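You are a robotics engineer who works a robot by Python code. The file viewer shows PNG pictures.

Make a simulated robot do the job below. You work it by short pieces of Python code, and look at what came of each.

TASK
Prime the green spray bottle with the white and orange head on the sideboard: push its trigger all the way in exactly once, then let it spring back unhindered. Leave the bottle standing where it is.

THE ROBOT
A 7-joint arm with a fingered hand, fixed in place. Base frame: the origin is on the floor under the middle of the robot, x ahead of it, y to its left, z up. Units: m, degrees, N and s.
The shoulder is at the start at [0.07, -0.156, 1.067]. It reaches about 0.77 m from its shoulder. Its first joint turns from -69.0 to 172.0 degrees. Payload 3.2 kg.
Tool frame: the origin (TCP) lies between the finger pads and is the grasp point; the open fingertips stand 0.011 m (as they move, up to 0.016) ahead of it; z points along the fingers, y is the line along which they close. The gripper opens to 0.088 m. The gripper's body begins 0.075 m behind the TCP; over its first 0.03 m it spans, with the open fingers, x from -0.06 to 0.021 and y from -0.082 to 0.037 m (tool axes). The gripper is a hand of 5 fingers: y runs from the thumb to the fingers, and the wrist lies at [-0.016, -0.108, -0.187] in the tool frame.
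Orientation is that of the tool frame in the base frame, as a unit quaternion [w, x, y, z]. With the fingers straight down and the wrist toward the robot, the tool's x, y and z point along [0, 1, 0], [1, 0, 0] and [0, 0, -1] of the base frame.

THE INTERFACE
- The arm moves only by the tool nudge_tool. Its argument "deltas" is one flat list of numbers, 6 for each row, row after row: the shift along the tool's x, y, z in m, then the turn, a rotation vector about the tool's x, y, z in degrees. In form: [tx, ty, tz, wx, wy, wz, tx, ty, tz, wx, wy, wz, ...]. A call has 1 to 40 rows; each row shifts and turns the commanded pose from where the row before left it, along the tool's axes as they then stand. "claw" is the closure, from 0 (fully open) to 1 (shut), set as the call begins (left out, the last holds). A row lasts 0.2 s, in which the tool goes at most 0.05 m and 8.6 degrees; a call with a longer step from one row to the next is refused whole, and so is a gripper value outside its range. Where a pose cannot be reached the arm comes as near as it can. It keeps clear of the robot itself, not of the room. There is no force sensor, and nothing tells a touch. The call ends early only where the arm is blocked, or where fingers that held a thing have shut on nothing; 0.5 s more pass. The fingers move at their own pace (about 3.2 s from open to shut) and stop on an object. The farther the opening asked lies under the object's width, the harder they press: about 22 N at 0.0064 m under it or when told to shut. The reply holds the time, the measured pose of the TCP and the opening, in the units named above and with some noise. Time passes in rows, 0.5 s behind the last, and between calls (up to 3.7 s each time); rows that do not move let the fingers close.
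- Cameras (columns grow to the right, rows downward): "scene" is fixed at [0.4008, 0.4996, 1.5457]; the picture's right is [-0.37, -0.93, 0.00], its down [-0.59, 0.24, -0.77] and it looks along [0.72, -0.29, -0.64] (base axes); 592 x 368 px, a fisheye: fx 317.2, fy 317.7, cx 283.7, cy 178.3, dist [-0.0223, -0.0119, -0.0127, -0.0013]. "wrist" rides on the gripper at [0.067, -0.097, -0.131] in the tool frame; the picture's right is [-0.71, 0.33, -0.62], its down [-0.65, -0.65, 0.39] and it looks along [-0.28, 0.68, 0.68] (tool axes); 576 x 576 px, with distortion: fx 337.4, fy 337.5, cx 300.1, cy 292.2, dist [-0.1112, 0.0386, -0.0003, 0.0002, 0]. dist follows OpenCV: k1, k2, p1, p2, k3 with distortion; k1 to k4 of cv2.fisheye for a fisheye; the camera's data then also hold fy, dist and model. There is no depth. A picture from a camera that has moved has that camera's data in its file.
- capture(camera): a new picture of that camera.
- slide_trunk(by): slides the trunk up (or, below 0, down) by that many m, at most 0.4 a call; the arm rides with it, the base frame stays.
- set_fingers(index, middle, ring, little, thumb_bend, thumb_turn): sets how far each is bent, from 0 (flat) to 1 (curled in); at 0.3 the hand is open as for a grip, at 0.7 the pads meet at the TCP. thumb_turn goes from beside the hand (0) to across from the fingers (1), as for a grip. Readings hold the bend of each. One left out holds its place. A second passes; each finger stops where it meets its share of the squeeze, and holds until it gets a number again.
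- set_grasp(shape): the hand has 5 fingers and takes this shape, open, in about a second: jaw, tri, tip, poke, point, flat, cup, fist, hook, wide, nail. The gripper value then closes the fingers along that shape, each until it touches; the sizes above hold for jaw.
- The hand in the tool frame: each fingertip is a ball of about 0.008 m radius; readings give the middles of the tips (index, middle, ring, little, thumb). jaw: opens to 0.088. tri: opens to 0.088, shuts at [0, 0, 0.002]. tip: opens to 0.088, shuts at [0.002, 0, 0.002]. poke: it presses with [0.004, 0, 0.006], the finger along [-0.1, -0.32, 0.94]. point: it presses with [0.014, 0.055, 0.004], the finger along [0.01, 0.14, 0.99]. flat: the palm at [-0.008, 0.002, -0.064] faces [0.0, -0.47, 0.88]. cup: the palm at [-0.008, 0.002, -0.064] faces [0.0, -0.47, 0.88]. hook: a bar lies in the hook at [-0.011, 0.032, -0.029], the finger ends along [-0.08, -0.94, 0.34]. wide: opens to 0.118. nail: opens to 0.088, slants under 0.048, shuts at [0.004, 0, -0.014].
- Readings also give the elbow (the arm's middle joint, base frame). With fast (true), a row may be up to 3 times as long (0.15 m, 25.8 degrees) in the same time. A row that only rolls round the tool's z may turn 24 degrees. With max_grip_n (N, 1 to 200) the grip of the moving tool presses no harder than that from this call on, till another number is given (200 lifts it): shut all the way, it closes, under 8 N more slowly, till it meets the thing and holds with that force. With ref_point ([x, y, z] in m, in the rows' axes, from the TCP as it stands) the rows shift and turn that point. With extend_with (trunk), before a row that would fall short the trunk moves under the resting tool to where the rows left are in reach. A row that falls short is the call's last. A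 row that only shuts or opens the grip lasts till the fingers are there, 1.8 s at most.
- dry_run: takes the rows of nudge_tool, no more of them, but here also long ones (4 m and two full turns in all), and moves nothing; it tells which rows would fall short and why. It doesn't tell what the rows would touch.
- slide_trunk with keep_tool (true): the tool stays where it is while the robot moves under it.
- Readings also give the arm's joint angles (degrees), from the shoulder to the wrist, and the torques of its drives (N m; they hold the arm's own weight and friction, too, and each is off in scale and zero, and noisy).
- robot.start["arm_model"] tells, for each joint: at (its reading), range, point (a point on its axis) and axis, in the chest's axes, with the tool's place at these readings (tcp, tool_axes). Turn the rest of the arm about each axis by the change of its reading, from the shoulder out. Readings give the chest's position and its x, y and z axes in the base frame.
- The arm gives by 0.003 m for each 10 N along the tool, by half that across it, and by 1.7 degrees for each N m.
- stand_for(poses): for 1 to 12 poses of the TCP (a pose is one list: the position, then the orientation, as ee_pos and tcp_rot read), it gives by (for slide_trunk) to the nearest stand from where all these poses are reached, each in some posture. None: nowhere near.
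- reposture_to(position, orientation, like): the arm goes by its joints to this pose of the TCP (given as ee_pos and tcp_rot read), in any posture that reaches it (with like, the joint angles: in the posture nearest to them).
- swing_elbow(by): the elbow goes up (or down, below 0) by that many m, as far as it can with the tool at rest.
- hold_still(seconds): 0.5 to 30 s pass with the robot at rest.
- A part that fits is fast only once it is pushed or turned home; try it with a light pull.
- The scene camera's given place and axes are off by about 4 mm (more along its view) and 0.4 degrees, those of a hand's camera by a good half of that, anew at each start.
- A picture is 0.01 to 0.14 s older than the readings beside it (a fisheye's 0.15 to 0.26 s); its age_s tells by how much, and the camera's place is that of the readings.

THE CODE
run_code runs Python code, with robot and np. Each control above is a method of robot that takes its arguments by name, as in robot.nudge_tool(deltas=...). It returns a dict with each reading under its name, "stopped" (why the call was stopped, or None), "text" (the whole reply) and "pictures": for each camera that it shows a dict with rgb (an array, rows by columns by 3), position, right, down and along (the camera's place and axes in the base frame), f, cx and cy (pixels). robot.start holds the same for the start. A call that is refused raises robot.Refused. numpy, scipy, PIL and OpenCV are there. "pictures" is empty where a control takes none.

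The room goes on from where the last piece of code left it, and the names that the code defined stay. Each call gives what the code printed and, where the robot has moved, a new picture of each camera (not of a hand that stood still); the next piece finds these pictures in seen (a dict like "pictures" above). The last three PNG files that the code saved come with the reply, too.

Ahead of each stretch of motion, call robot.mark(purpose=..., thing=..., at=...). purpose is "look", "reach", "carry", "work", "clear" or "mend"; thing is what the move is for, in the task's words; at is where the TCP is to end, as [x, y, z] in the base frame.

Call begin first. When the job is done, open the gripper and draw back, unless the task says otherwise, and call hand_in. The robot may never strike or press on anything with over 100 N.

Request:
begin()

```text
The code runs in /workdir/runs/start0.
time_s: 0.0
ee_pos: [0.4369, -0.12, 1.1113]
tcp_rot: [0.0, 0.708, 0.706, -0.001]
opening: 0.088
shape: jaw
bend: [0.3, 0.3, 0.3, 0.3, 0.3, 0.98]
fingertips: [[0.0087, 0.05, -0.0007], [-0.0105, 0.0518, 0.0032], [-0.0277, 0.0512, 0.0001], [-0.0463, 0.0471, -0.0201], [0.0001, -0.0527, 0.0022]]
joint angles: [162.1, 56.5, 56.1, 114.7, 105.5, 79.3, -128.9]
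joint torques: [6.59, -3.26, 4.79, -4.5, -0.56, -0.52, 0.0]
elbow: [0.13, -0.3509, 1.2115]
trunk travel left (down, up): [-0.693, 0.147]
chest position: [-0.0, -0.001, 1.0673]
chest axes: [[1.0, 0.0, -0.0003], [0.0, 1.0, 0.0013], [0.0003, -0.0013, 1.0]]
at 0 s; pictures: scene, wrist
```

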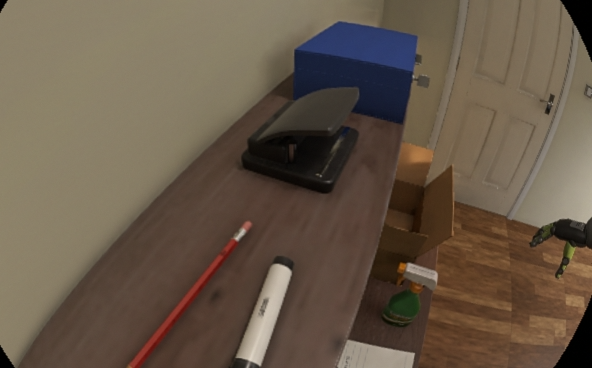

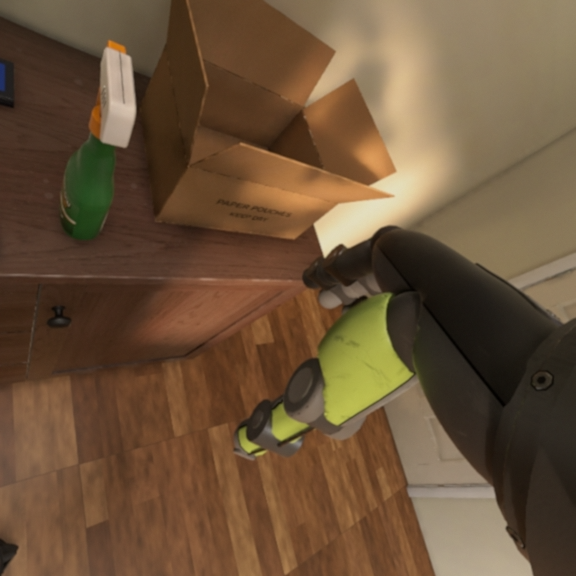

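```python
import numpy as np, cv2
from PIL import Image
s=robot.start
print(s.keys())
for k,v in s.items():
    if k not in('pictures','text'): print(k,v)
for c,p in s['pictures'].items():
    print(c,{k:v for k,v in p.items() if k!='rgb'})
P0=s['pictures']
def crop(p,box,sc,name):
    im=Image.fromarray(p['rgb']).crop(box)
    im=im.resize((im.width*sc,im.height*sc),Image.BICUBIC); im.save(name)
crop(P0['scene'],(350,230,470,350),8,'a.png')
crop(P0['wrist'],(30,20,190,260),5,'b.png')
crop(P0['scene'],(0,0,592,368),2,'c.png')
```

```text
dict_keys(['stopped', 'text', 'time_s', 'ee_pos', 'tcp_rot', 'opening', 'shape', 'bend', 'fingertips', 'joint angles', 'joint torques', 'elbow', 'trunk travel left (down, up)', 'chest position', 'chest axes', 'pictures', 'arm_model'])
stopped None
time_s 0.0
ee_pos [0.4369, -0.12, 1.1113]
tcp_rot [0.0, 0.708, 0.706, -0.001]
opening 0.088
shape jaw
bend [0.3, 0.3, 0.3, 0.3, 0.3, 0.98]
fingertips [[0.0087, 0.05, -0.0007], [-0.0105, 0.0518, 0.0032], [-0.0277, 0.0512, 0.0001], [-0.0463, 0.0471, -0.0201], [0.0001, -0.0527, 0.0022]]
joint angles [162.1, 56.5, 56.1, 114.7, 105.5, 79.3, -128.9]
joint torques [6.59, -3.26, 4.79, -4.5, -0.56, -0.52, 0.0]
elbow [0.13, -0.3509, 1.2115]
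trunk travel left (down, up) [-0.693, 0.147]
chest position [-0.0, -0.001, 1.0673]
chest axes [[1.0, 0.0, -0.0003], [0.0, 1.0, 0.0013], [0.0003, -0.0013, 1.0]]
arm_model {'at': [162.07, 56.47, 56.08, 114.7, 105.54, 79.26, -128.91], 'range': [[-66.0, 170.0], [-23.0, 147.0], [-147.0, 147.0], [2.0, 144.0], [-164.0, 164.0], [-115.0, 115.0], [-172.0, 172.0]], 'point': [[0.0697, -0.0887, 0.0004], [0.0697, -0.1543, 0.0005], [0.0823, -0.2164, 0.0397], [0.1328, -0.3484, 0.145], [0.2044, -0.2902, 0.1856], [0.3288, -0.1328, 0.2312], [0.3619, -0.1329, 0.1873]], 'axis': [[0.0, -1.0, 0.0013], [0.9515, -0.0004, -0.3075], [0.1699, -0.8329, 0.5267], [-0.6466, 0.3092, 0.6974], [0.6047, 0.7651, 0.2215], [-0.6213, 0.6271, -0.4698], [0.6022, -0.0014, -0.7983]], 'slides': [False, False, False, False, False, False, False], 'tcp': [0.4366, -0.117, 0.0444], 'tool_axes': [[-0.0001, 1.0, -0.0019], [1.0, 0.0001, 0.0005], [0.0005, -0.0019, -1.0]]}
scene {'position': array([0.4008, 0.4996, 1.5457]), 'right': array([-0.3703, -0.9289,  0.    ]), 'down': array([-0.5928,  0.2363, -0.7699]), 'along': array([ 0.7152, -0.2851, -0.6381]), 'f': 317.2, 'cx': 283.7, 'cy': 178.3, 'fy': 317.7, 'dist': array([-0.0223, -0.0119, -0.0127, -0.0013]), 'model': 'fisheye', 'age_s': 0.237}
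wrist {'position': array([ 0.3401, -0.0521,  1.2409]), 'right': array([ 0.3328, -0.7078,  0.6231]), 'down': array([-0.6537, -0.6495, -0.3885]), 'along': array([ 0.6796, -0.278 , -0.6789]), 'f': 337.4, 'cx': 300.1, 'cy': 292.2, 'fy': 337.5, 'dist': array([-0.1112,  0.0386, -0.0003,  0.0002,  0.    ]), 'model': 'radial', 'age_s': 0.03}
at 0 s; pictures: a.png, b.png, c.png
```

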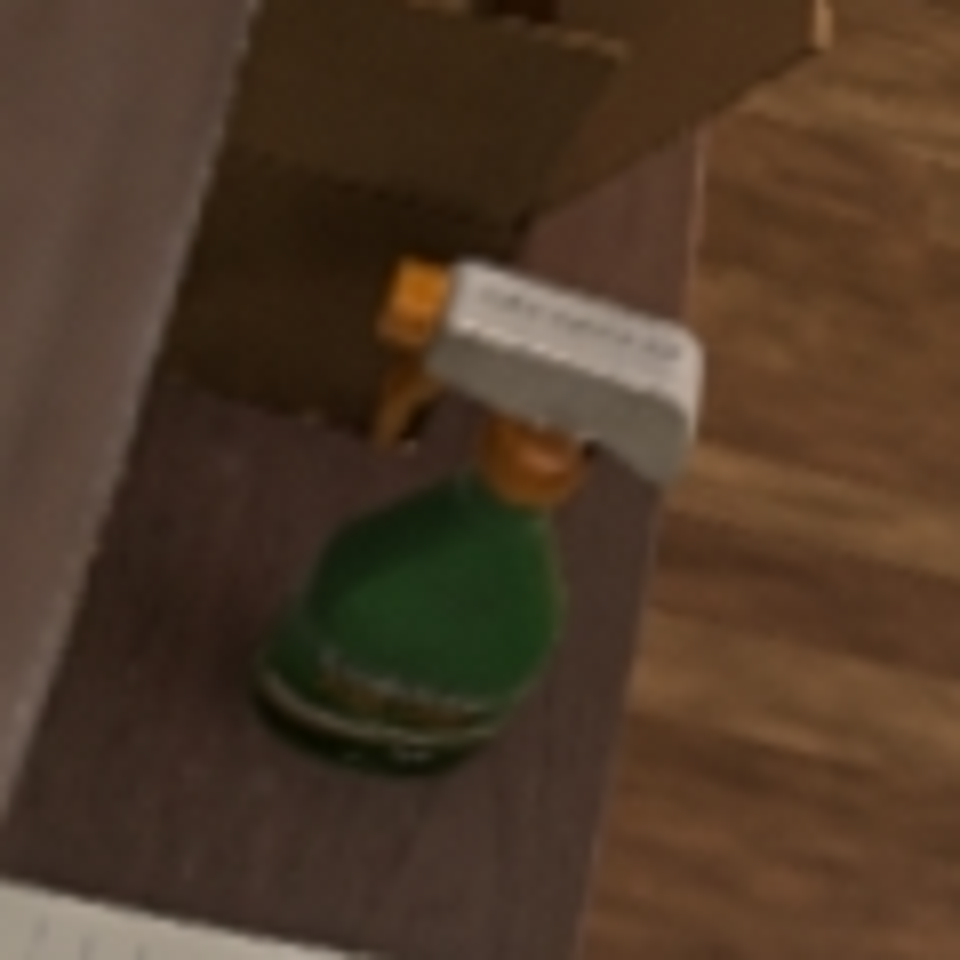

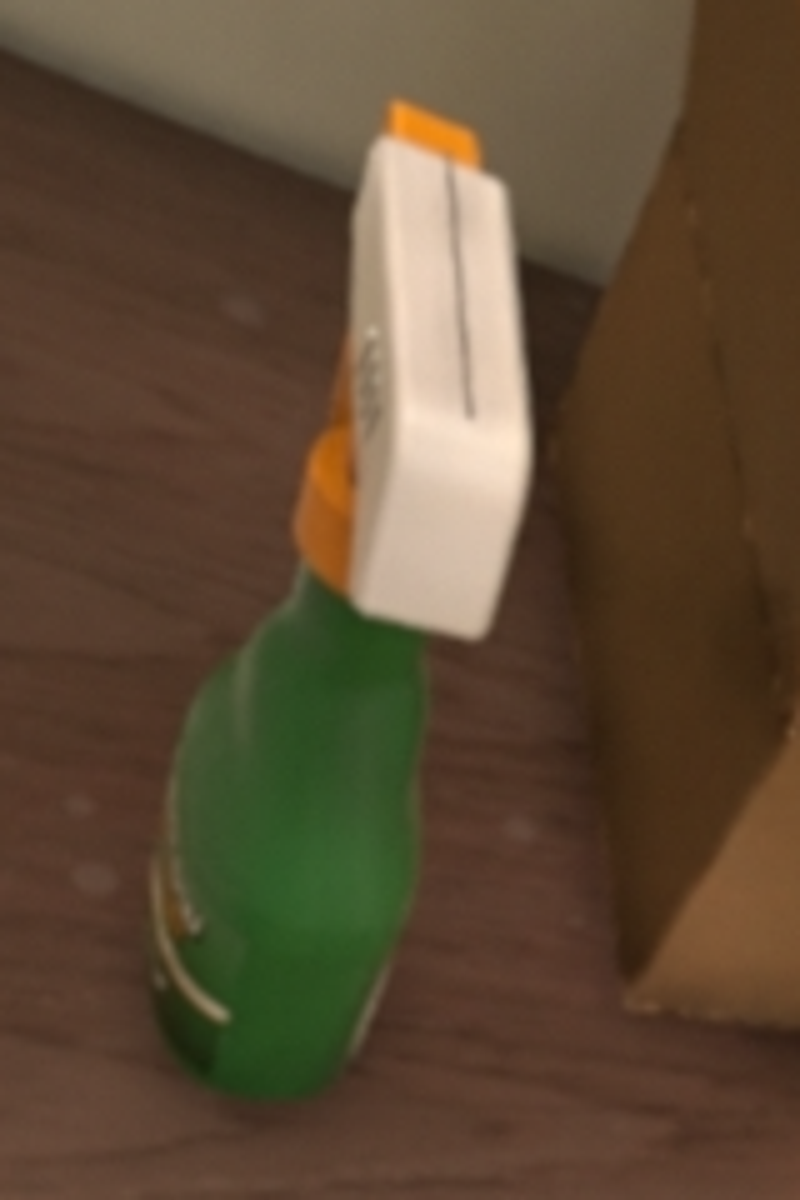

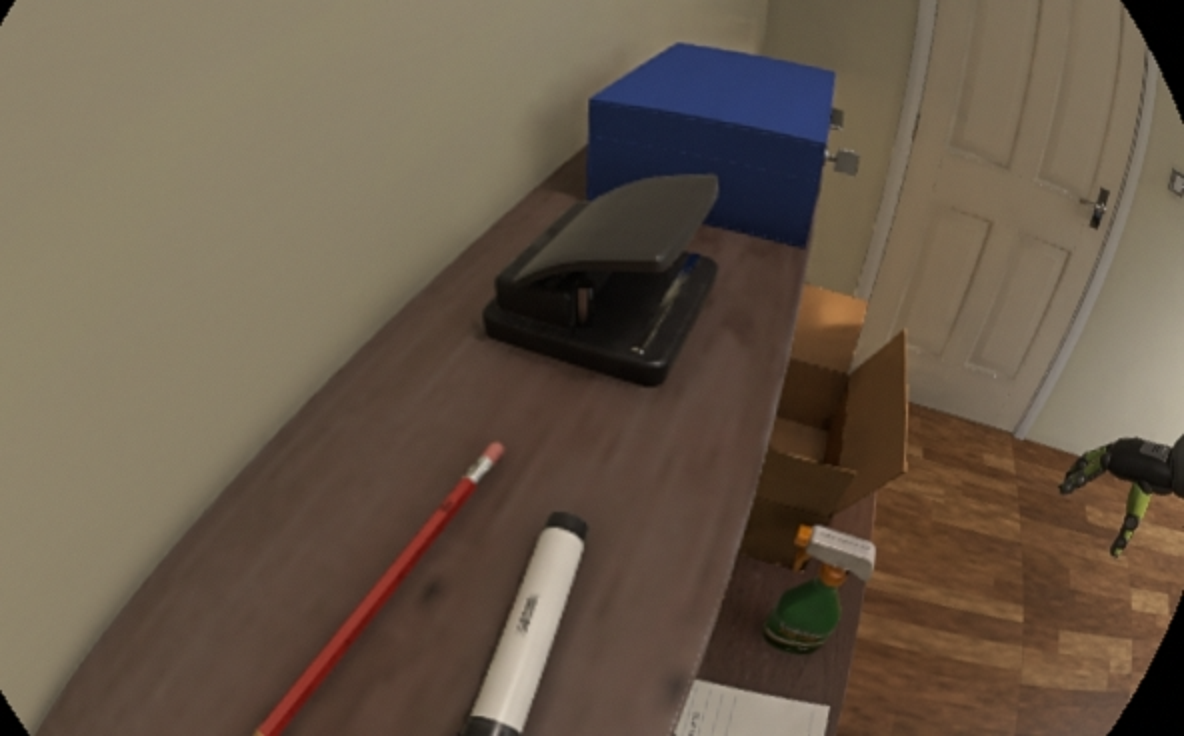

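```python
from scipy.spatial.transform import Rotation as Rot
np.set_printoptions(precision=4,suppress=True)
def KD(p): return np.array([[p['f'],0,p['cx']],[0,p['fy'],p['cy']],[0,0,1.]]),np.array(p['dist'],float)
def RC(p):
    R=np.array([p['right'],p['down'],p['along']]).T
    u,_,vt=np.linalg.svd(R); return u@vt
def ray(p,uv):
    K,D=KD(p); a=np.array(uv,float).reshape(1,1,2)
    if p['model']=='fisheye': n=cv2.fisheye.undistortPoints(a,K,D)
    else: n=cv2.undistortPointsIter(a,K,D,None,None,(3,100,1e-9))
    d=RC(p)@np.array([n[0,0,0],n[0,0,1],1]); return np.array(p['position']),d/np.linalg.norm(d)
def proj(p,X):
    K,D=KD(p); X=np.atleast_2d(X); c=(X-p['position'])@RC(p)
    if p['model']=='fisheye': o,_=cv2.fisheye.projectPoints(c.reshape(-1,1,3),np.zeros(3),np.zeros(3),K,D)
    else: o,_=cv2.projectPoints(c.reshape(-1,1,3),np.zeros(3),np.zeros(3),K,D)
    return o.reshape(-1,2)
def tri(*obs):
    A=np.zeros((3,3));b=np.zeros(3);rs=[ray(p,uv) for p,uv in obs]
    for o,d in rs:
        M=np.eye(3)-np.outer(d,d);A+=M;b+=M@o
    X=np.linalg.solve(A,b)
    return X,[round(float(np.linalg.norm(np.cross(X-o,d))),4) for o,d in rs]
def onz(p,uv,z):
    o,d=ray(p,uv); return o+d*(z-o[2])/d[2]
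def avg(cam,n=8):
    ps=[robot.capture(camera=cam)['pictures'][cam] for _ in range(n)]
    q=dict(ps[-1]); q['rgb']=np.mean([p['rgb'].astype(float) for p in ps],0).round().astype(np.uint8)
    for k in('position','right','down','along'): q[k]=np.mean([p[k] for p in ps],0)
    return q
S,W=P0['scene'],P0['wrist']
a=lambda x,y:(350+x/8-.5,230+y/8-.5)
b=lambda x,y:(30+x/5-.5,20+y/5-.5)
for n,u,v in [('nozzle top front left',(392,293),(394,100)),('nozzle top front right',(405,258),(472,130)),('head top front left',(442,325),(378,140)),('head top front right',(462,260),(503,180)),('back bottom left',(668,482),(357,610)),('back top left',(685,400),(400,425)),('back top right',(695,335),(530,445))]:
    print(n,*tri((S,a(*u)),(W,b(*v))))
print('box flap tip',*tri((S,(452,166)),(W,(394,196))))
print('box flap near',*tri((S,(453,235)),(W,(241,143))))
print('box bottom corner',*tri((S,a(410,447)),(W,(155,220))))
r=robot.capture(camera='scene'); print(r['text'])
```

```text
nozzle top front left [0.6383 0.1497 1.0194] [0.0006, 0.0006]
nozzle top front right [0.6464 0.1398 1.0204] [0.0002, 0.0002]
head top front left [0.6245 0.1423 1.0194] [0.0004, 0.0004]
head top front right [0.6382 0.1266 1.0224] [0.0008, 0.0008]
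back bottom left [0.5672 0.0862 0.9809] [0.0018, 0.0018]
back top left [0.574  0.0924 1.0168] [0.0013, 0.0013]
back top right [0.5884 0.0785 1.0203] [0.0019, 0.0019]
box flap tip [ 0.8329 -0.2011  1.0428] [0.0015, 0.0015]
box flap near [ 0.6356 -0.0061  1.043 ] [0.0004, 0.0004]
box bottom corner [0.6789 0.0371 0.8039] [0.0013, 0.0013]
taken
at 0 s; pictures: none, as the robot has not moved
```

```python
S=avg('scene',16);W=avg('wrist',12)
print(W['position'],W['along'])
def crop(p,box,sc,name,g=1.0,pts=None,gain=1.0):
    im=Image.fromarray(p['rgb']).crop(box)
    im=np.array(im.resize((im.width*sc,im.height*sc),Image.LANCZOS))
    im=(np.clip(gain*(im/255.)**g,0,1)*255).astype(np.uint8).copy()
    if pts is not None:
        for u in proj(p,np.array(pts)):
            cv2.circle(im,(int((u[0]-box[0]+.5)*sc),int((u[1]-box[1]+.5)*sc)),2,(0,255,255),-1)
    Image.fromarray(im).save(name)
crop(S,(385,250,445,310),16,'a.png',0.7)
crop(W,(70,30,150,170),8,'b.png',0.8)
crop(W,(0,0,576,576),2,'c.png',0.8)
```

```text
[ 0.3401 -0.0521  1.2409] [ 0.6796 -0.278  -0.6789]
at 0 s; pictures: a.png, b.png, c.png
```

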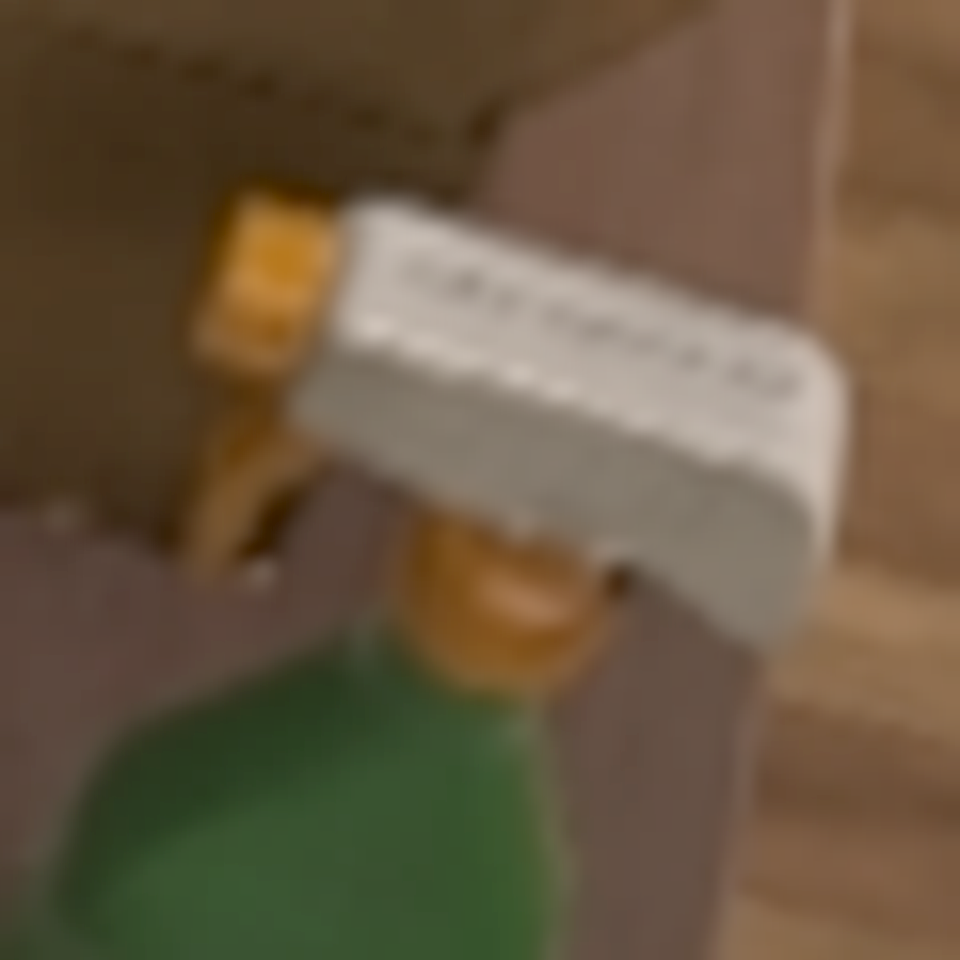

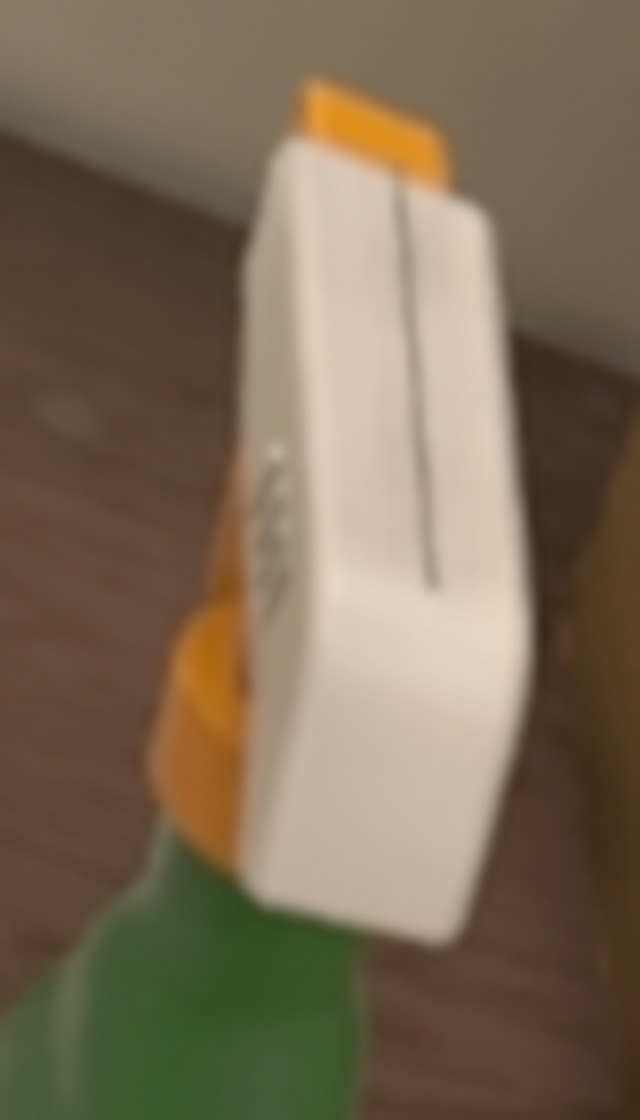

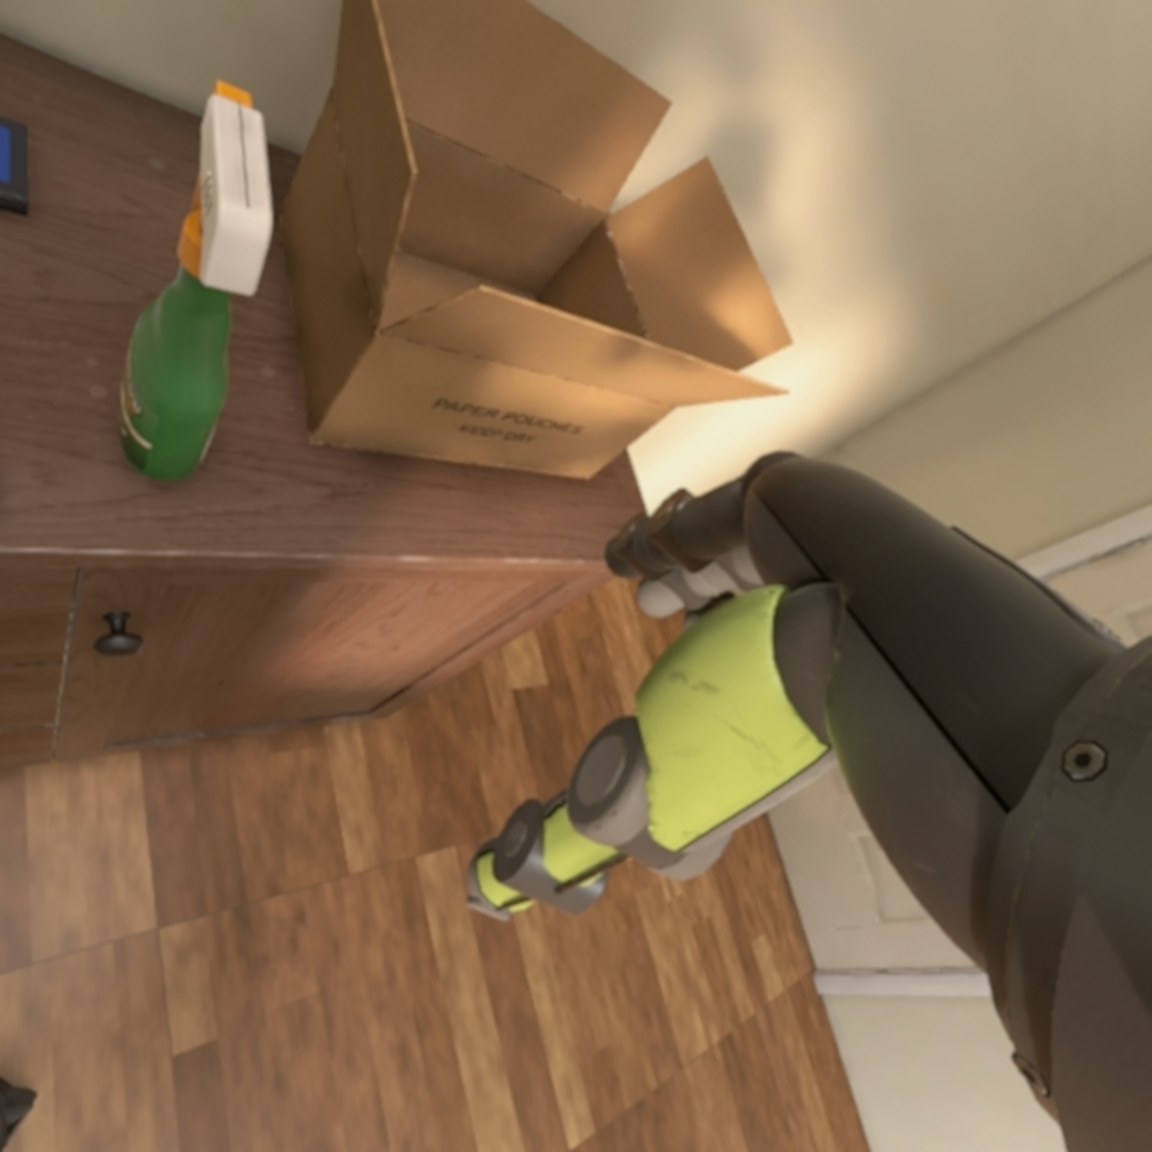

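```python
a=lambda x,y:(385+x/16-.5,250+y/16-.5)
b=lambda x,y:(70+x/8-.5,30+y/8-.5)
c=lambda x,y:(x/2-.5,y/2-.5)
for n,u,v in [('seam front',(400,262),(398,175)),('seam back',(800,385),(433,590)),('nozzle tl',(215,275),(308,80)),('nozzle tr',(245,190),(440,128)),('back bottom l',(775,660),(248,897)),('head tfl',(325,330),(285,137)),('head tfr',(355,200),(492,203))]:
    print(n,*tri((S,a(*u)),(W,b(*v))))
A=onz(W,b(398,175),1.022);B=onz(W,b(433,590),1.022);print(A,B,np.degrees(np.arctan2(*(A-B)[1::-1])))
A2=onz(S,a(340,345),1.021);B2=onz(S,a(760,468),1.021);print(A2,B2,np.degrees(np.arctan2(*(A2-B2)[1::-1])))
A2=onz(S,a(390,200),1.022);B2=onz(S,a(790,325),1.022);print(A2,B2,np.degrees(np.arctan2(*(A2-B2)[1::-1])))
for n,q in [('edge',(0,550)),('edge',(600,560)),('back',(0,33)),('back',(300,155)),('side',(628,450))]: print(n,onz(W,c(*q),0.803))
for q in [(438,248),(422,360)]: print('edge S',onz(S,q,0.803))
print('near flap corner',*tri((S,(428.3,235.3)),(W,c(415,172))))
print('box top corner',*tri((S,(415,258)),(W,c(378,332))))
```

```text
seam front [0.6263 0.1303 1.0257] [0.0009, 0.0009]
seam back [0.585  0.087  1.0199] [0.0006, 0.0006]
nozzle tl [0.6386 0.1506 1.0184] [0.0001, 0.0001]
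nozzle tr [0.6475 0.1398 1.0202] [0.0001, 0.0001]
back bottom l [0.5663 0.0867 0.9802] [0.0028, 0.0028]
head tfl [0.6243 0.1425 1.0201] [0.0006, 0.0006]
head tfr [0.6394 0.1272 1.0222] [0.0013, 0.0013]
[0.6326 0.1335 1.022 ] [0.5835 0.0857 1.022 ] 44.282851505258044
[0.6205 0.1431 1.021 ] [0.5765 0.1019 1.021 ] 43.191530447536124
[0.6359 0.1237 1.022 ] [0.5921 0.0842 1.022 ] 42.022380842196135
edge [0.4788 0.1004 0.803 ]
edge [ 0.8032 -0.2182  0.803 ]
back [0.7785 0.4067 0.803 ]
back [0.9336 0.2537 0.803 ]
side [ 0.9673 -0.1855  0.803 ]
edge S [ 0.7318 -0.158   0.803 ]
edge S [0.4571 0.1107 0.803 ]
near flap corner [0.6608 0.0569 1.0471] [0.0012, 0.0012]
box top corner [0.6791 0.0366 0.933 ] [0.0008, 0.0008]
at 0 s; pictures: none, as the robot has not moved
```

```python
th=np.radians(44);U=np.array([np.cos(th),np.sin(th),0]);V=np.array([-np.sin(th),np.cos(th),0]);Z=np.array([0,0,1.])
O=np.array([0.605,0.1072,0])
def toB(X): X=np.array(X)-O; return np.stack([X@U,X@V,X@Z],-1)
def frB(q): q=np.array(q); return O+q[...,0:1]*U+q[...,1:2]*V+q[...,2:3]*Z
def side(p,v,name,ur=(-0.08,0.08),zr=(0.88,1.04),res=6000,g=0.7):
    us=np.arange(ur[0],ur[1],1/res);zs=np.arange(zr[1],zr[0],-1/res)
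    uu,zz=np.meshgrid(us,zs);X=frB(np.stack([uu,0*uu+v,zz],-1)).reshape(-1,3)
    m=proj(p,X).reshape(*uu.shape,2).astype(np.float32)
    im=cv2.remap(p['rgb'],m[...,0],m[...,1],cv2.INTER_CUBIC)
    im=((im/255.)**g*255).astype(np.uint8).copy();ov=im.copy()
    for u in np.arange(np.ceil(ur[0]*100),ur[1]*100):
        x=int((u/100-ur[0])*res);cv2.line(ov,(x,0),(x,im.shape[0]),(0,255,255),1);cv2.putText(im,'%d'%u,(x+2,12),0,0.45,(255,255,0));cv2.putText(ov,'%d'%u,(x+2,12),0,0.45,(255,255,0))
    for z in np.arange(np.ceil(zr[0]*100),zr[1]*100):
        y=int((zr[1]-z/100)*res);cv2.line(ov,(0,y),(im.shape[1],y),(0,255,255),1);cv2.putText(im,'%d'%z,(2,y-2),0,0.45,(255,255,0));cv2.putText(ov,'%d'%z,(2,y-2),0,0.45,(255,255,0))
    Image.fromarray(cv2.addWeighted(im,.75,ov,.25,0)).save(name)
side(S,0.0,'a.png');side(S,0.012,'b.png');side(S,0.0,'c.png',(-0.12,0.12),(0.78,1.04),3500)
for n,X in [('near flap corner',[0.6608,0.0569,1.0471]),('box top',[0.6791,0.0366,0.933]),('front flap near',[0.6356,-0.0061,1.043]),('front flap far',[0.8329,-0.2011,1.0428]),('edge',[0.4788,0.1004,.8]),('back',[0.7785,0.4067,.8]),('tcp',s['ee_pos']),('shoulder',[0.07,-0.156,1.067]),('cam',S['position'])]: print(n,toB(X))
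for z in (1.3,1.35,1.4,1.43):
    print(z,[toB(onz(S,q,z)) for q in[(337,365),(405,120),(20,365),(292,75)]], 'pencil w',np.linalg.norm(onz(S,(247,223),z)-onz(S,(132,367),z)),'marker',np.linalg.norm(onz(S,(283,259),z)-onz(S,(245,367),z)))
```

```text
near flap corner [ 0.0052 -0.0749  1.0471]
box top [ 0.0043 -0.1023  0.933 ]
front flap near [-0.0567 -0.1028  1.043 ]
front flap far [-0.0502 -0.3801  1.0428]
edge [-0.0955  0.0828  0.8   ]
back [0.3329 0.0949 0.8   ]
tcp [-0.2787 -0.0467  1.1113]
shoulder [-0.5677  0.1823  1.067 ]
cam [0.1257 0.4241 1.5457]
1.3 [array([0.117, 0.343, 1.3  ]), array([ 0.1231, -0.0725,  1.3   ]), array([0.3656, 0.5214, 1.3   ]), array([ 0.373 , -0.1675,  1.3   ])] pencil w 0.18775756294637752 marker 0.1114362889364996
1.35 [array([0.1188, 0.3595, 1.35  ]), array([0.1236, 0.0285, 1.35  ]), array([0.3168, 0.5016, 1.35  ]), array([ 0.3227, -0.0471,  1.35  ])] pencil w 0.1495488606780874 marker 0.0887589814606144
1.4 [array([0.1206, 0.376 , 1.4   ]), array([0.1242, 0.1296, 1.4   ]), array([0.2679, 0.4818, 1.4   ]), array([0.2723, 0.0733, 1.4   ])] pencil w 0.11134015840979747 marker 0.06608167398472929
1.43 [array([0.1216, 0.3859, 1.43  ]), array([0.1245, 0.1902, 1.43  ]), array([0.2387, 0.4699, 1.43  ]), array([0.2422, 0.1455, 1.43  ])] pencil w 0.08841493704882343 marker 0.05247528949919824
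at 0 s; pictures: a.png, b.png, c.png
```

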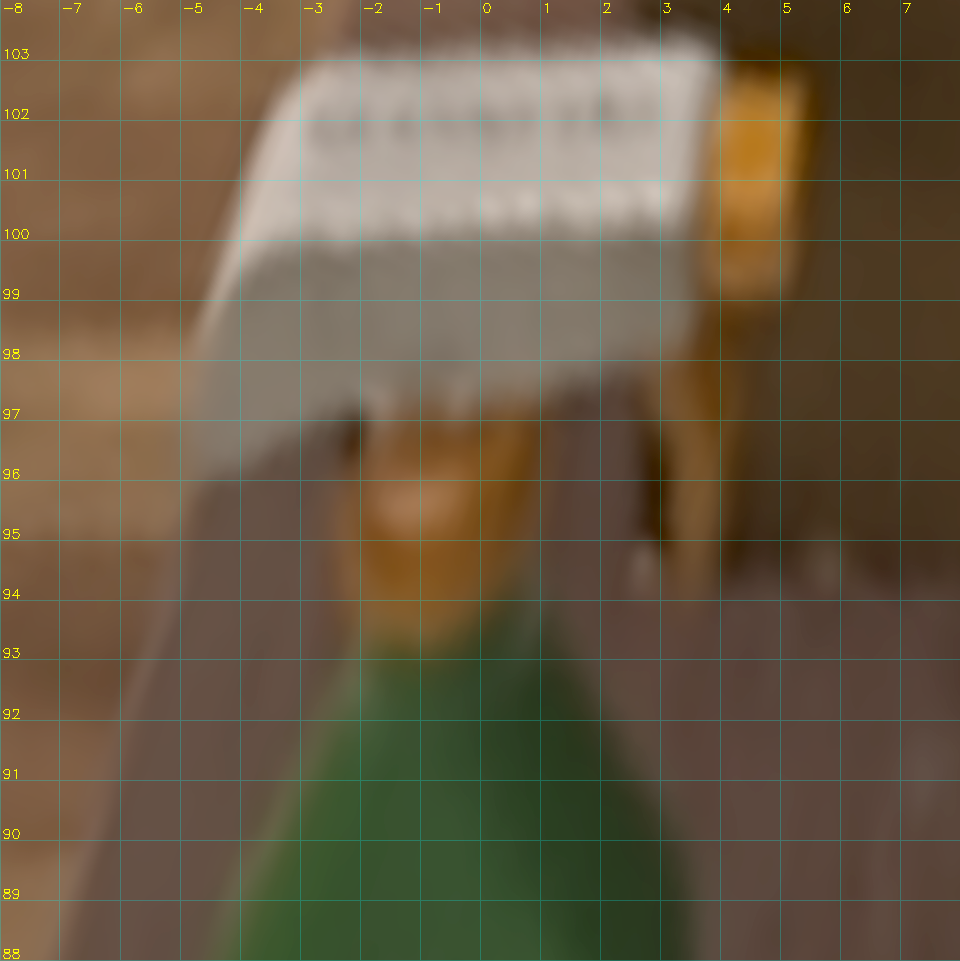

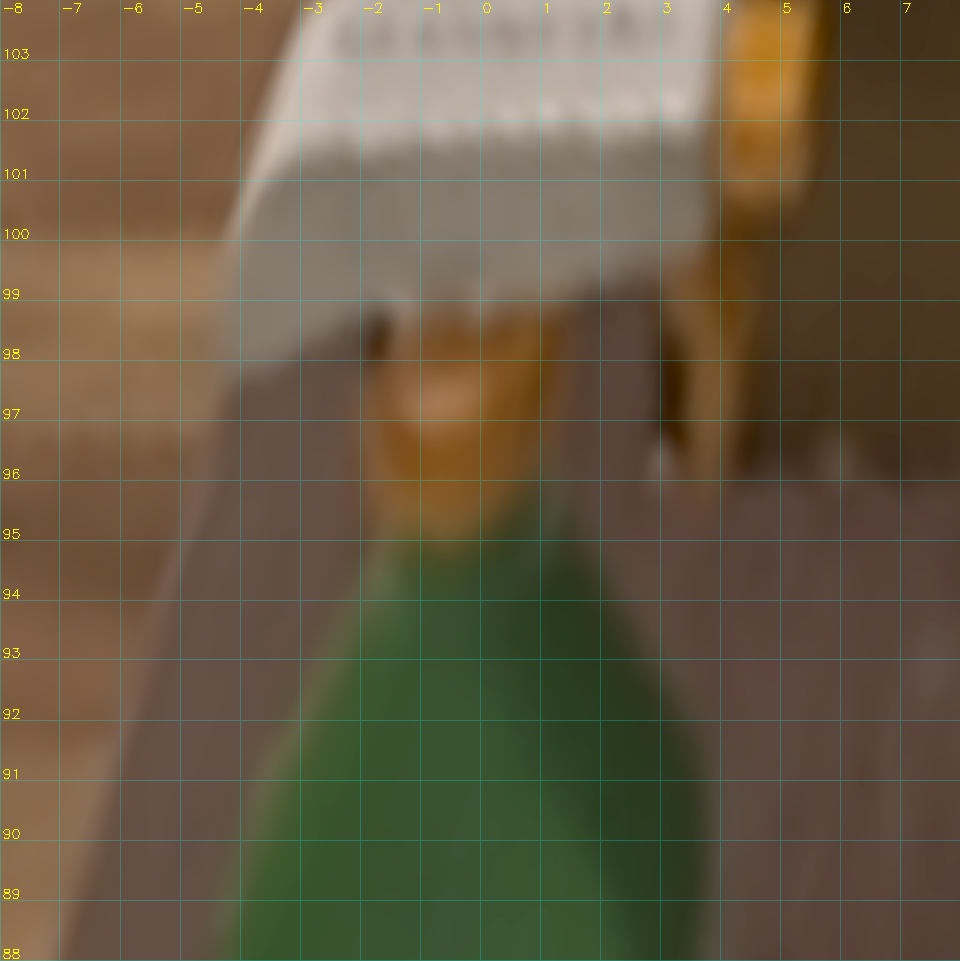

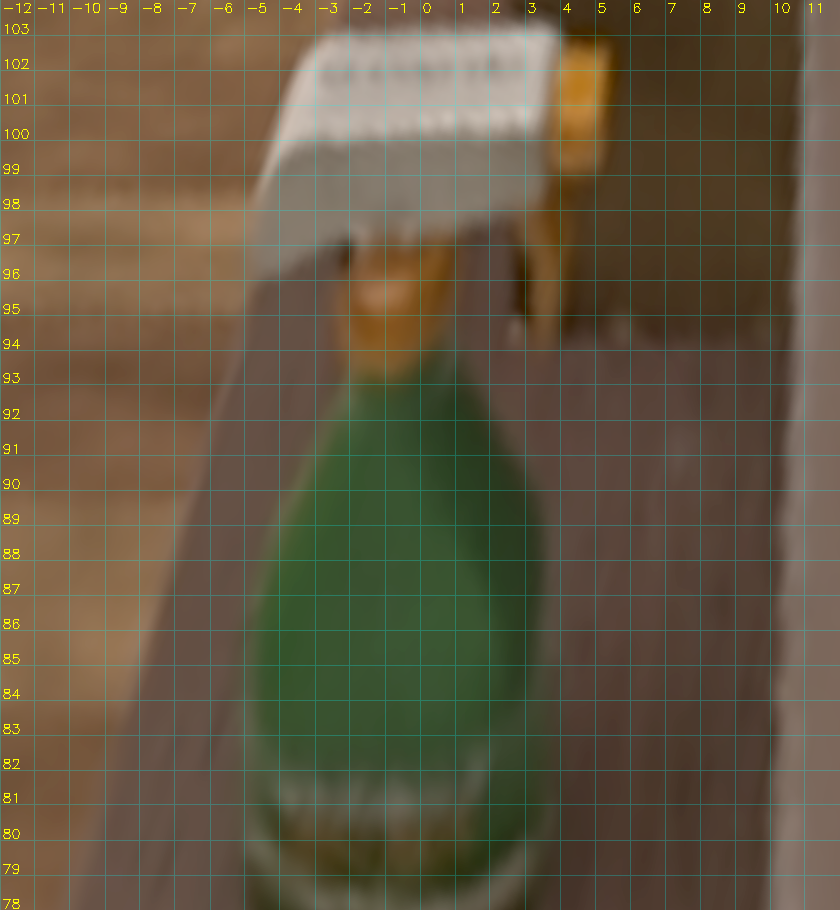

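```python
def q2R(q): return Rot.from_quat([q[1],q[2],q[3],q[0]]).as_matrix()
def R2q(R): q=Rot.from_matrix(R).as_quat(); return [float(q[3]),float(q[0]),float(q[1]),float(q[2])]
def rv(ax,d): return Rot.from_rotvec(np.array(ax)*np.radians(d)).as_matrix()
def rows_from(poses,p0,R0):
    out=[]
    for p,R in poses:
        out+=list(R0.T@(p-p0))+list(np.degrees(Rot.from_matrix(R0.T@R).as_rotvec())); p0,R0=p,R
    return [float(x) for x in out]
def line(p0,R0,p1,R1,n):
    w=Rot.from_matrix(R0.T@R1).as_rotvec()
    return [(p0+(p1-p0)*t,R0@Rot.from_rotvec(w*t).as_matrix()) for t in np.arange(1,n+1)/n]
def RA(phi,roll=0,al=0):
    z=-V*np.cos(np.radians(phi))-Z*np.sin(np.radians(phi));y=U;R=np.array([np.cross(y,z),y,z]).T
    return rv(Z,al)@rv(V,roll)@R
def RCc(al,roll=0): return rv(V,roll)@rv(Z,-al)@np.array([Z,U,V]).T
p0=np.array(s['ee_pos']);R0=q2R(s['tcp_rot'])
for n,R in [('A0',RA(0)),('A15',RA(15,15)),('A30',RA(30,15)),('A45',RA(45,15)),('A30r0',RA(30,0)),('C15',RCc(15)),('C25',RCc(25)),('C25r',RCc(25,15))]:
    p=frB([0.0,0,0.97])
    r=robot.dry_run(deltas=rows_from(line(p0,R0,p,R,20),p0,R0))
    print(n,round(np.degrees(Rot.from_matrix(R0.T@R).magnitude())),r['text'],[k for k in r])
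crop(S,(515,200,592,290),10,'a.png',0.6)
```

```text
A0 98 every row is in reach
fingertips at the last pose, as now bent (base frame): [[0.64, 0.145, 0.962], [0.644, 0.143, 0.981], [0.641, 0.145, 0.999], [0.624, 0.156, 1.017], [0.568, 0.071, 0.971]] ['stopped', 'text', 'every row is in reach', 'fingertips at the last pose, as now bent (base frame)', 'pictures']
A15 91 every row is in reach
fingertips at the last pose, as now bent (base frame): [[0.636, 0.143, 0.95], [0.646, 0.142, 0.966], [0.65, 0.144, 0.984], [0.641, 0.155, 1.007], [0.569, 0.072, 0.984]] ['stopped', 'text', 'every row is in reach', 'fingertips at the last pose, as now bent (base frame)', 'pictures']
A30 79 every row is in reach
fingertips at the last pose, as now bent (base frame): [[0.634, 0.145, 0.95], [0.647, 0.14, 0.964], [0.654, 0.139, 0.981], [0.65, 0.146, 1.006], [0.569, 0.072, 0.983]] ['stopped', 'text', 'every row is in reach', 'fingertips at the last pose, as now bent (base frame)', 'pictures']
A45 68 would fall short: row 20 (row 20: joint 7 at its end (1 is at the shoulder); short by 0.006 m and 1.0 degrees; another posture of the arm reaches the last pose; with extend_with the robot looks for a place from which the rows are in reach)
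fingertips at the last pose, as now bent (base frame): [[0.634, 0.147, 0.952], [0.648, 0.138, 0.962], [0.657, 0.133, 0.977], [0.659, 0.136, 1.003], [0.569, 0.072, 0.983]] ['stopped', 'text', 'would fall short', 'fingertips at the last pose, as now bent (base frame)', 'pictures']
A30r0 73 every row is in reach
fingertips at the last pose, as now bent (base frame): [[0.636, 0.148, 0.963], [0.647, 0.14, 0.978], [0.65, 0.135, 0.995], [0.642, 0.138, 1.02], [0.568, 0.071, 0.969]] ['stopped', 'text', 'every row is in reach', 'fingertips at the last pose, as now bent (base frame)', 'pictures']
C15 94 would fall short: row 20 (row 20: joint 3, 7 at its end (1 is at the shoulder); short by 0.013 m and 4.0 degrees; another posture of the arm reaches the last pose; with extend_with the robot looks for a place from which the rows are in reach)
fingertips at the last pose, as now bent (base frame): [[0.649, 0.133, 0.98], [0.649, 0.137, 0.961], [0.65, 0.133, 0.943], [0.655, 0.115, 0.925], [0.557, 0.085, 0.971]] ['stopped', 'text', 'would fall short', 'fingertips at the last pose, as now bent (base frame)', 'pictures']
C25 92 every row is in reach
fingertips at the last pose, as now bent (base frame): [[0.652, 0.125, 0.98], [0.652, 0.129, 0.961], [0.653, 0.125, 0.943], [0.655, 0.106, 0.925], [0.554, 0.094, 0.971]] ['stopped', 'text', 'every row is in reach', 'fingertips at the last pose, as now bent (base frame)', 'pictures']
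C25r 84 every row is in reach
fingertips at the last pose, as now bent (base frame): [[0.653, 0.125, 0.968], [0.65, 0.126, 0.948], [0.647, 0.119, 0.932], [0.646, 0.096, 0.917], [0.555, 0.094, 0.983]] ['stopped', 'text', 'every row is in reach', 'fingertips at the last pose, as now bent (base frame)', 'pictures']
at 0 s; pictures: scene, wrist, a.png
```

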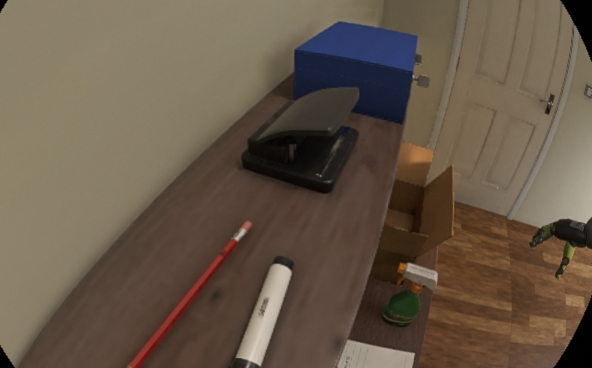

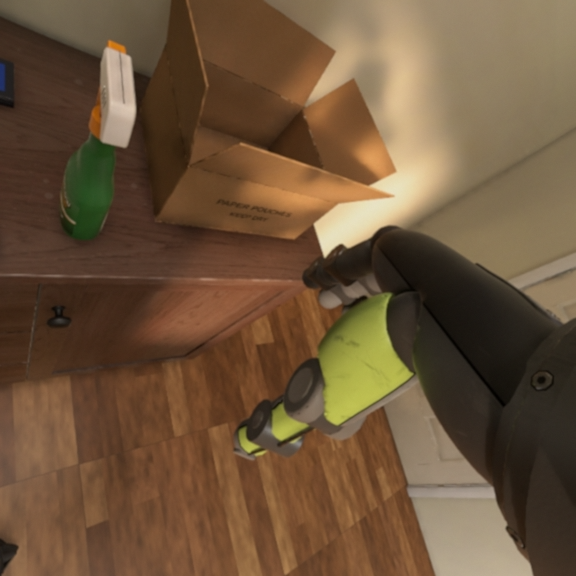

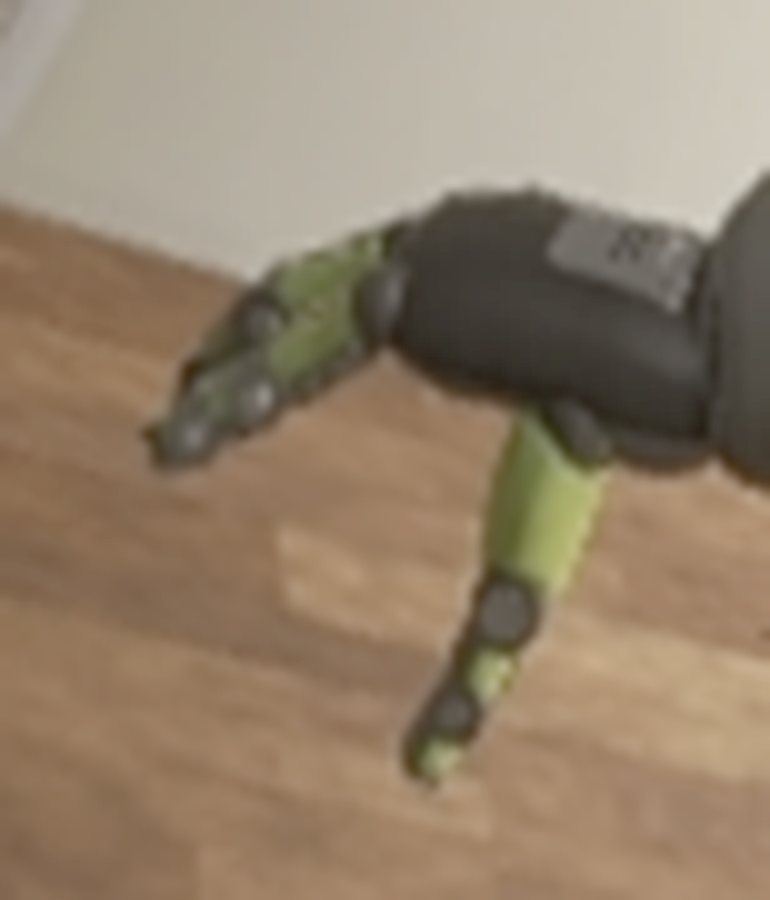

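```python
def toolview(p,pt,Rt,x,name,yr=(-0.13,0.11),zr=(-0.17,0.03),res=4000,g=0.6):
    ys=np.arange(yr[0],yr[1],1/res);zs=np.arange(zr[1],zr[0],-1/res)
    yy,zz=np.meshgrid(ys,zs);X=(np.stack([0*yy+x,yy,zz],-1).reshape(-1,3))@Rt.T+pt
    m=proj(p,X).reshape(*yy.shape,2).astype(np.float32)
    im=cv2.remap(p['rgb'],m[...,0],m[...,1],cv2.INTER_CUBIC)
    im=((im/255.)**g*255).astype(np.uint8).copy();ov=im.copy()
    for u in np.arange(np.ceil(yr[0]*100),yr[1]*100):
        xx=int((u/100-yr[0])*res);cv2.line(ov,(xx,0),(xx,im.shape[0]),(0,255,255),1)
        for I in(im,ov):cv2.putText(I,'%d'%u,(xx+2,12),0,0.45,(255,255,0))
    for z in np.arange(np.ceil(zr[0]*100),zr[1]*100):
        y=int((zr[1]-z/100)*res);cv2.line(ov,(0,y),(im.shape[1],y),(0,255,255),1)
        for I in(im,ov):cv2.putText(I,'%d'%z,(2,y-2),0,0.45,(255,255,0))
    Image.fromarray(cv2.addWeighted(im,.8,ov,.2,0)).save(name)
toolview(S,p0,R0,0.005,'a.png');toolview(W,p0,R0,0.0,'b.png')
AM=s['arm_model']
def fk(q):
    R=np.eye(3);t=np.zeros(3);pts=[]
    for i in range(7):
        ax=np.array(AM['axis'][i]);ax/=np.linalg.norm(ax);pt=np.array(AM['point'][i]);pts.append(R@pt+t)
        Ri=rv(ax,q[i]-AM['at'][i]);t=R@(pt-Ri@pt)+t;R=R@Ri
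    c=np.array(s['chest position'])
    return R@np.array(AM['tcp'])+t+c,R@np.array(AM['tool_axes']).T,np.array(pts)+c
from scipy.optimize import least_squares
lo,hi=np.array(AM['range']).T
def ik(p,R,q0):
    def f(q):
        a,b,_=fk(q);return np.r_[(a-p)*1000,np.degrees(Rot.from_matrix(R.T@b).as_rotvec())*3,(q-q0)*0.02]
    r=least_squares(f,np.clip(q0,lo+.01,hi-.01),bounds=(lo,hi));return r.x,np.abs(r.fun[:6]).max()
for n,R in [('A0',RA(0)),('A15',RA(15,15)),('A30',RA(30,15)),('C25',RCc(25))]:
    q=np.array(AM['at'])
    for p,Rr in line(p0,R0,frB([0,0,.97]),R,10): q,e=ik(p,Rr,q)
    print(n,q.round(),round(e,2),'elbow',fk(q)[2][3],'wrist',toB(fk(q)[2][5]))
```

```text
A0 [ 122.  -23.   40.   77.   46.   76. -137.] 0.0 elbow [ 0.2693 -0.0414  1.1664] wrist [-0.1077  0.1868  0.9862]
A15 [ 127.  -19.   45.   72.   70.   63. -160.] 0.0 elbow [ 0.264  -0.0539  1.1882] wrist [-0.0875  0.1763  1.0597]
A30 [ 125.  -14.   51.   66.   81.   62. -167.] 0.0 elbow [ 0.2733 -0.0722  1.1868] wrist [-0.0762  0.1537  1.1016]
C25 [  54.   17.  136.   58.  128.   48. -172.] 0.04 elbow [ 0.2792 -0.2101  0.9428] wrist [-0.1766 -0.1238  0.9539]
at 0 s; pictures: a.png, b.png
```

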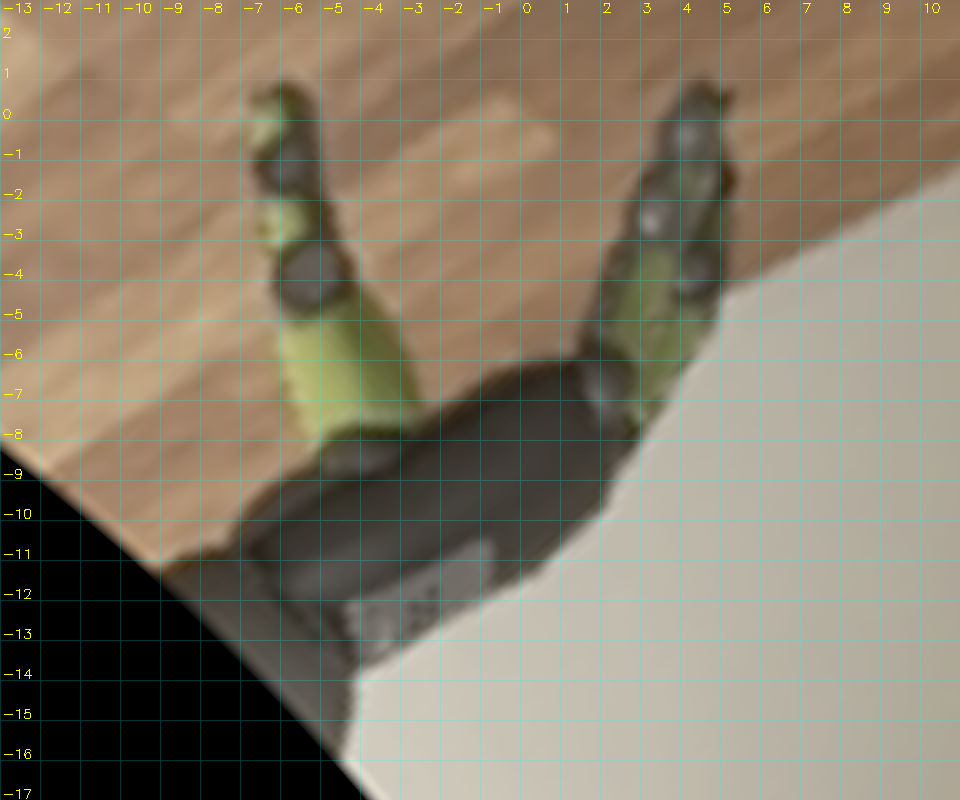

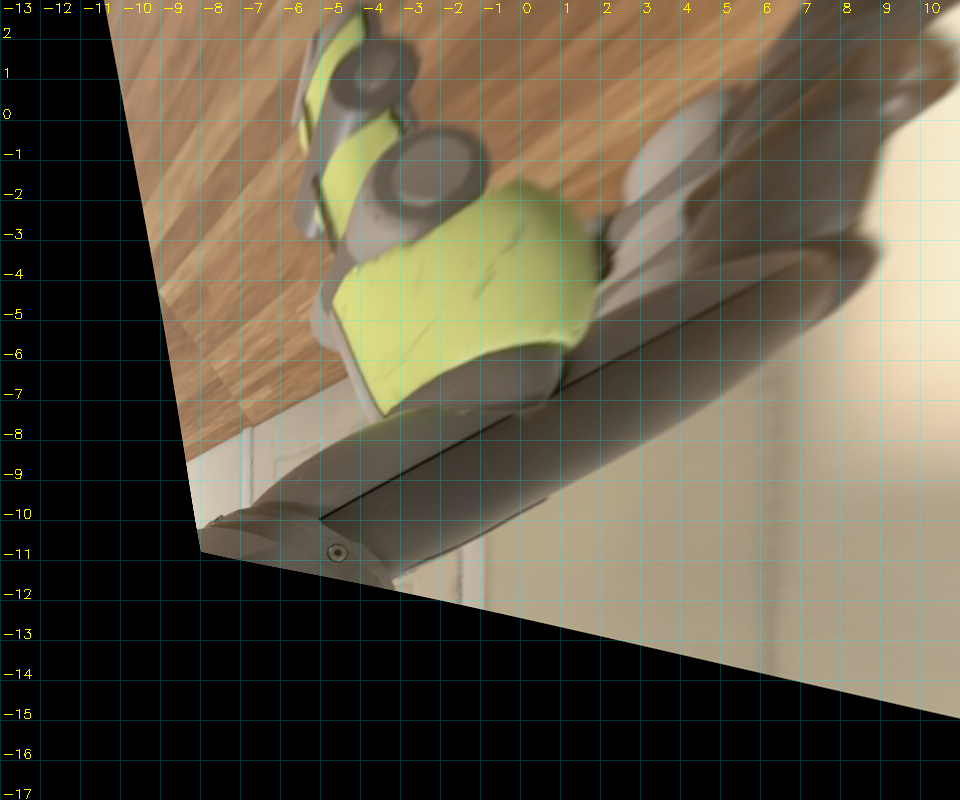

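```python
for q in [(347,340),(414,353),(412,367),(337,367)]: print('paper',toB(onz(S,q,0.803)))
for z in(0.87,0.93,1.0): print(z,toB(onz(S,(380,367),z)))
for q in [(14,106),(12,62),(0,250),(0,180)]: print('W',toB(onz(W,q,0.803)))
crop(S,(320,310,440,368),8,'a.png',0.8)
def bez(P,t):
    P=[np.array(x,float) for x in P]
    while len(P)>1: P=[a*(1-t)+b*t for a,b in zip(P[:-1],P[1:])]
    return P[0]
def curve(P,Ra,Rb,n):
    w=Rot.from_matrix(Ra.T@Rb).as_rotvec();o=[]
    for t in np.arange(1,n+1)/n:
        e=0.5*t+0.5*(3*t*t-2*t**3)
        o.append((bez(P,e),Ra@Rot.from_rotvec(w*e).as_matrix()))
    return o
for phi,al in [(0,0),(5,0),(10,0),(5,8)]:
    R1=RA(phi,0,al);g=frB([0.02,-0.003,0.961]);pre=g-R1[:,2]*0.065
    path=curve([p0,frB([-0.2,0.09,1.06]),frB([-0.06,0.11,0.985]),pre],R0,R1,20)
    r=robot.dry_run(deltas=rows_from(path+line(pre,R1,g,R1,4),p0,R0));print(phi,al,r['text'])
    q=np.array(AM['at'])
    for p,Rr in path: q,e=ik(p,Rr,q)
    print(q.round(),'wrist',toB(fk(q)[2][5]),'cam',toB(pre+R1@[0.067,-0.097,-0.131]))
```

```text
paper [0.0993 0.1067 0.803 ]
paper [-0.0777  0.0911  0.803 ]
paper [-0.0822  0.1305  0.803 ]
paper [0.0977 0.1838 0.803 ]
0.87 [0.0096 0.1762 0.87  ]
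0.93 [0.0199 0.1982 0.93  ]
1.0 [0.0319 0.2239 1.    ]
W [0.162  0.0766 0.803 ]
W [0.2465 0.0807 0.803 ]
W [-0.0646  0.0831  0.803 ]
W [0.033  0.0865 0.803 ]
0 0 every row is in reach
fingertips at the last pose, as now bent (base frame): [[0.656, 0.156, 0.953], [0.66, 0.155, 0.972], [0.657, 0.157, 0.99], [0.641, 0.168, 1.008], [0.584, 0.082, 0.962]]
[ 104.  -23.   57.   66.   29.   87. -152.] wrist [-0.0877  0.2488  0.9772] cam [-0.077  0.193  0.894]
5 0 every row is in reach
fingertips at the last pose, as now bent (base frame): [[0.656, 0.157, 0.953], [0.661, 0.154, 0.971], [0.659, 0.155, 0.99], [0.644, 0.165, 1.009], [0.584, 0.082, 0.961]]
[ 110.  -23.   56.   68.   38.   83. -149.] wrist [-0.0877  0.2465  0.999 ] cam [-0.077   0.1981  0.9113]
10 0 every row is in reach
fingertips at the last pose, as now bent (base frame): [[0.655, 0.158, 0.953], [0.662, 0.154, 0.971], [0.661, 0.154, 0.99], [0.647, 0.162, 1.011], [0.585, 0.083, 0.961]]
[ 116.  -23.   55.   70.   46.   79. -146.] wrist [-0.0877  0.2422  1.0206] cam [-0.077   0.2017  0.9291]
5 8 every row is in reach
fingertips at the last pose, as now bent (base frame): [[0.65, 0.162, 0.953], [0.656, 0.16, 0.972], [0.653, 0.161, 0.99], [0.637, 0.168, 1.009], [0.59, 0.078, 0.961]]
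[ 124.  -23.   47.   82.   45.   74. -136.] wrist [-0.1214  0.229   0.999 ] cam [-0.104   0.1826  0.9113]
at 0 s; pictures: scene, wrist, a.png
```

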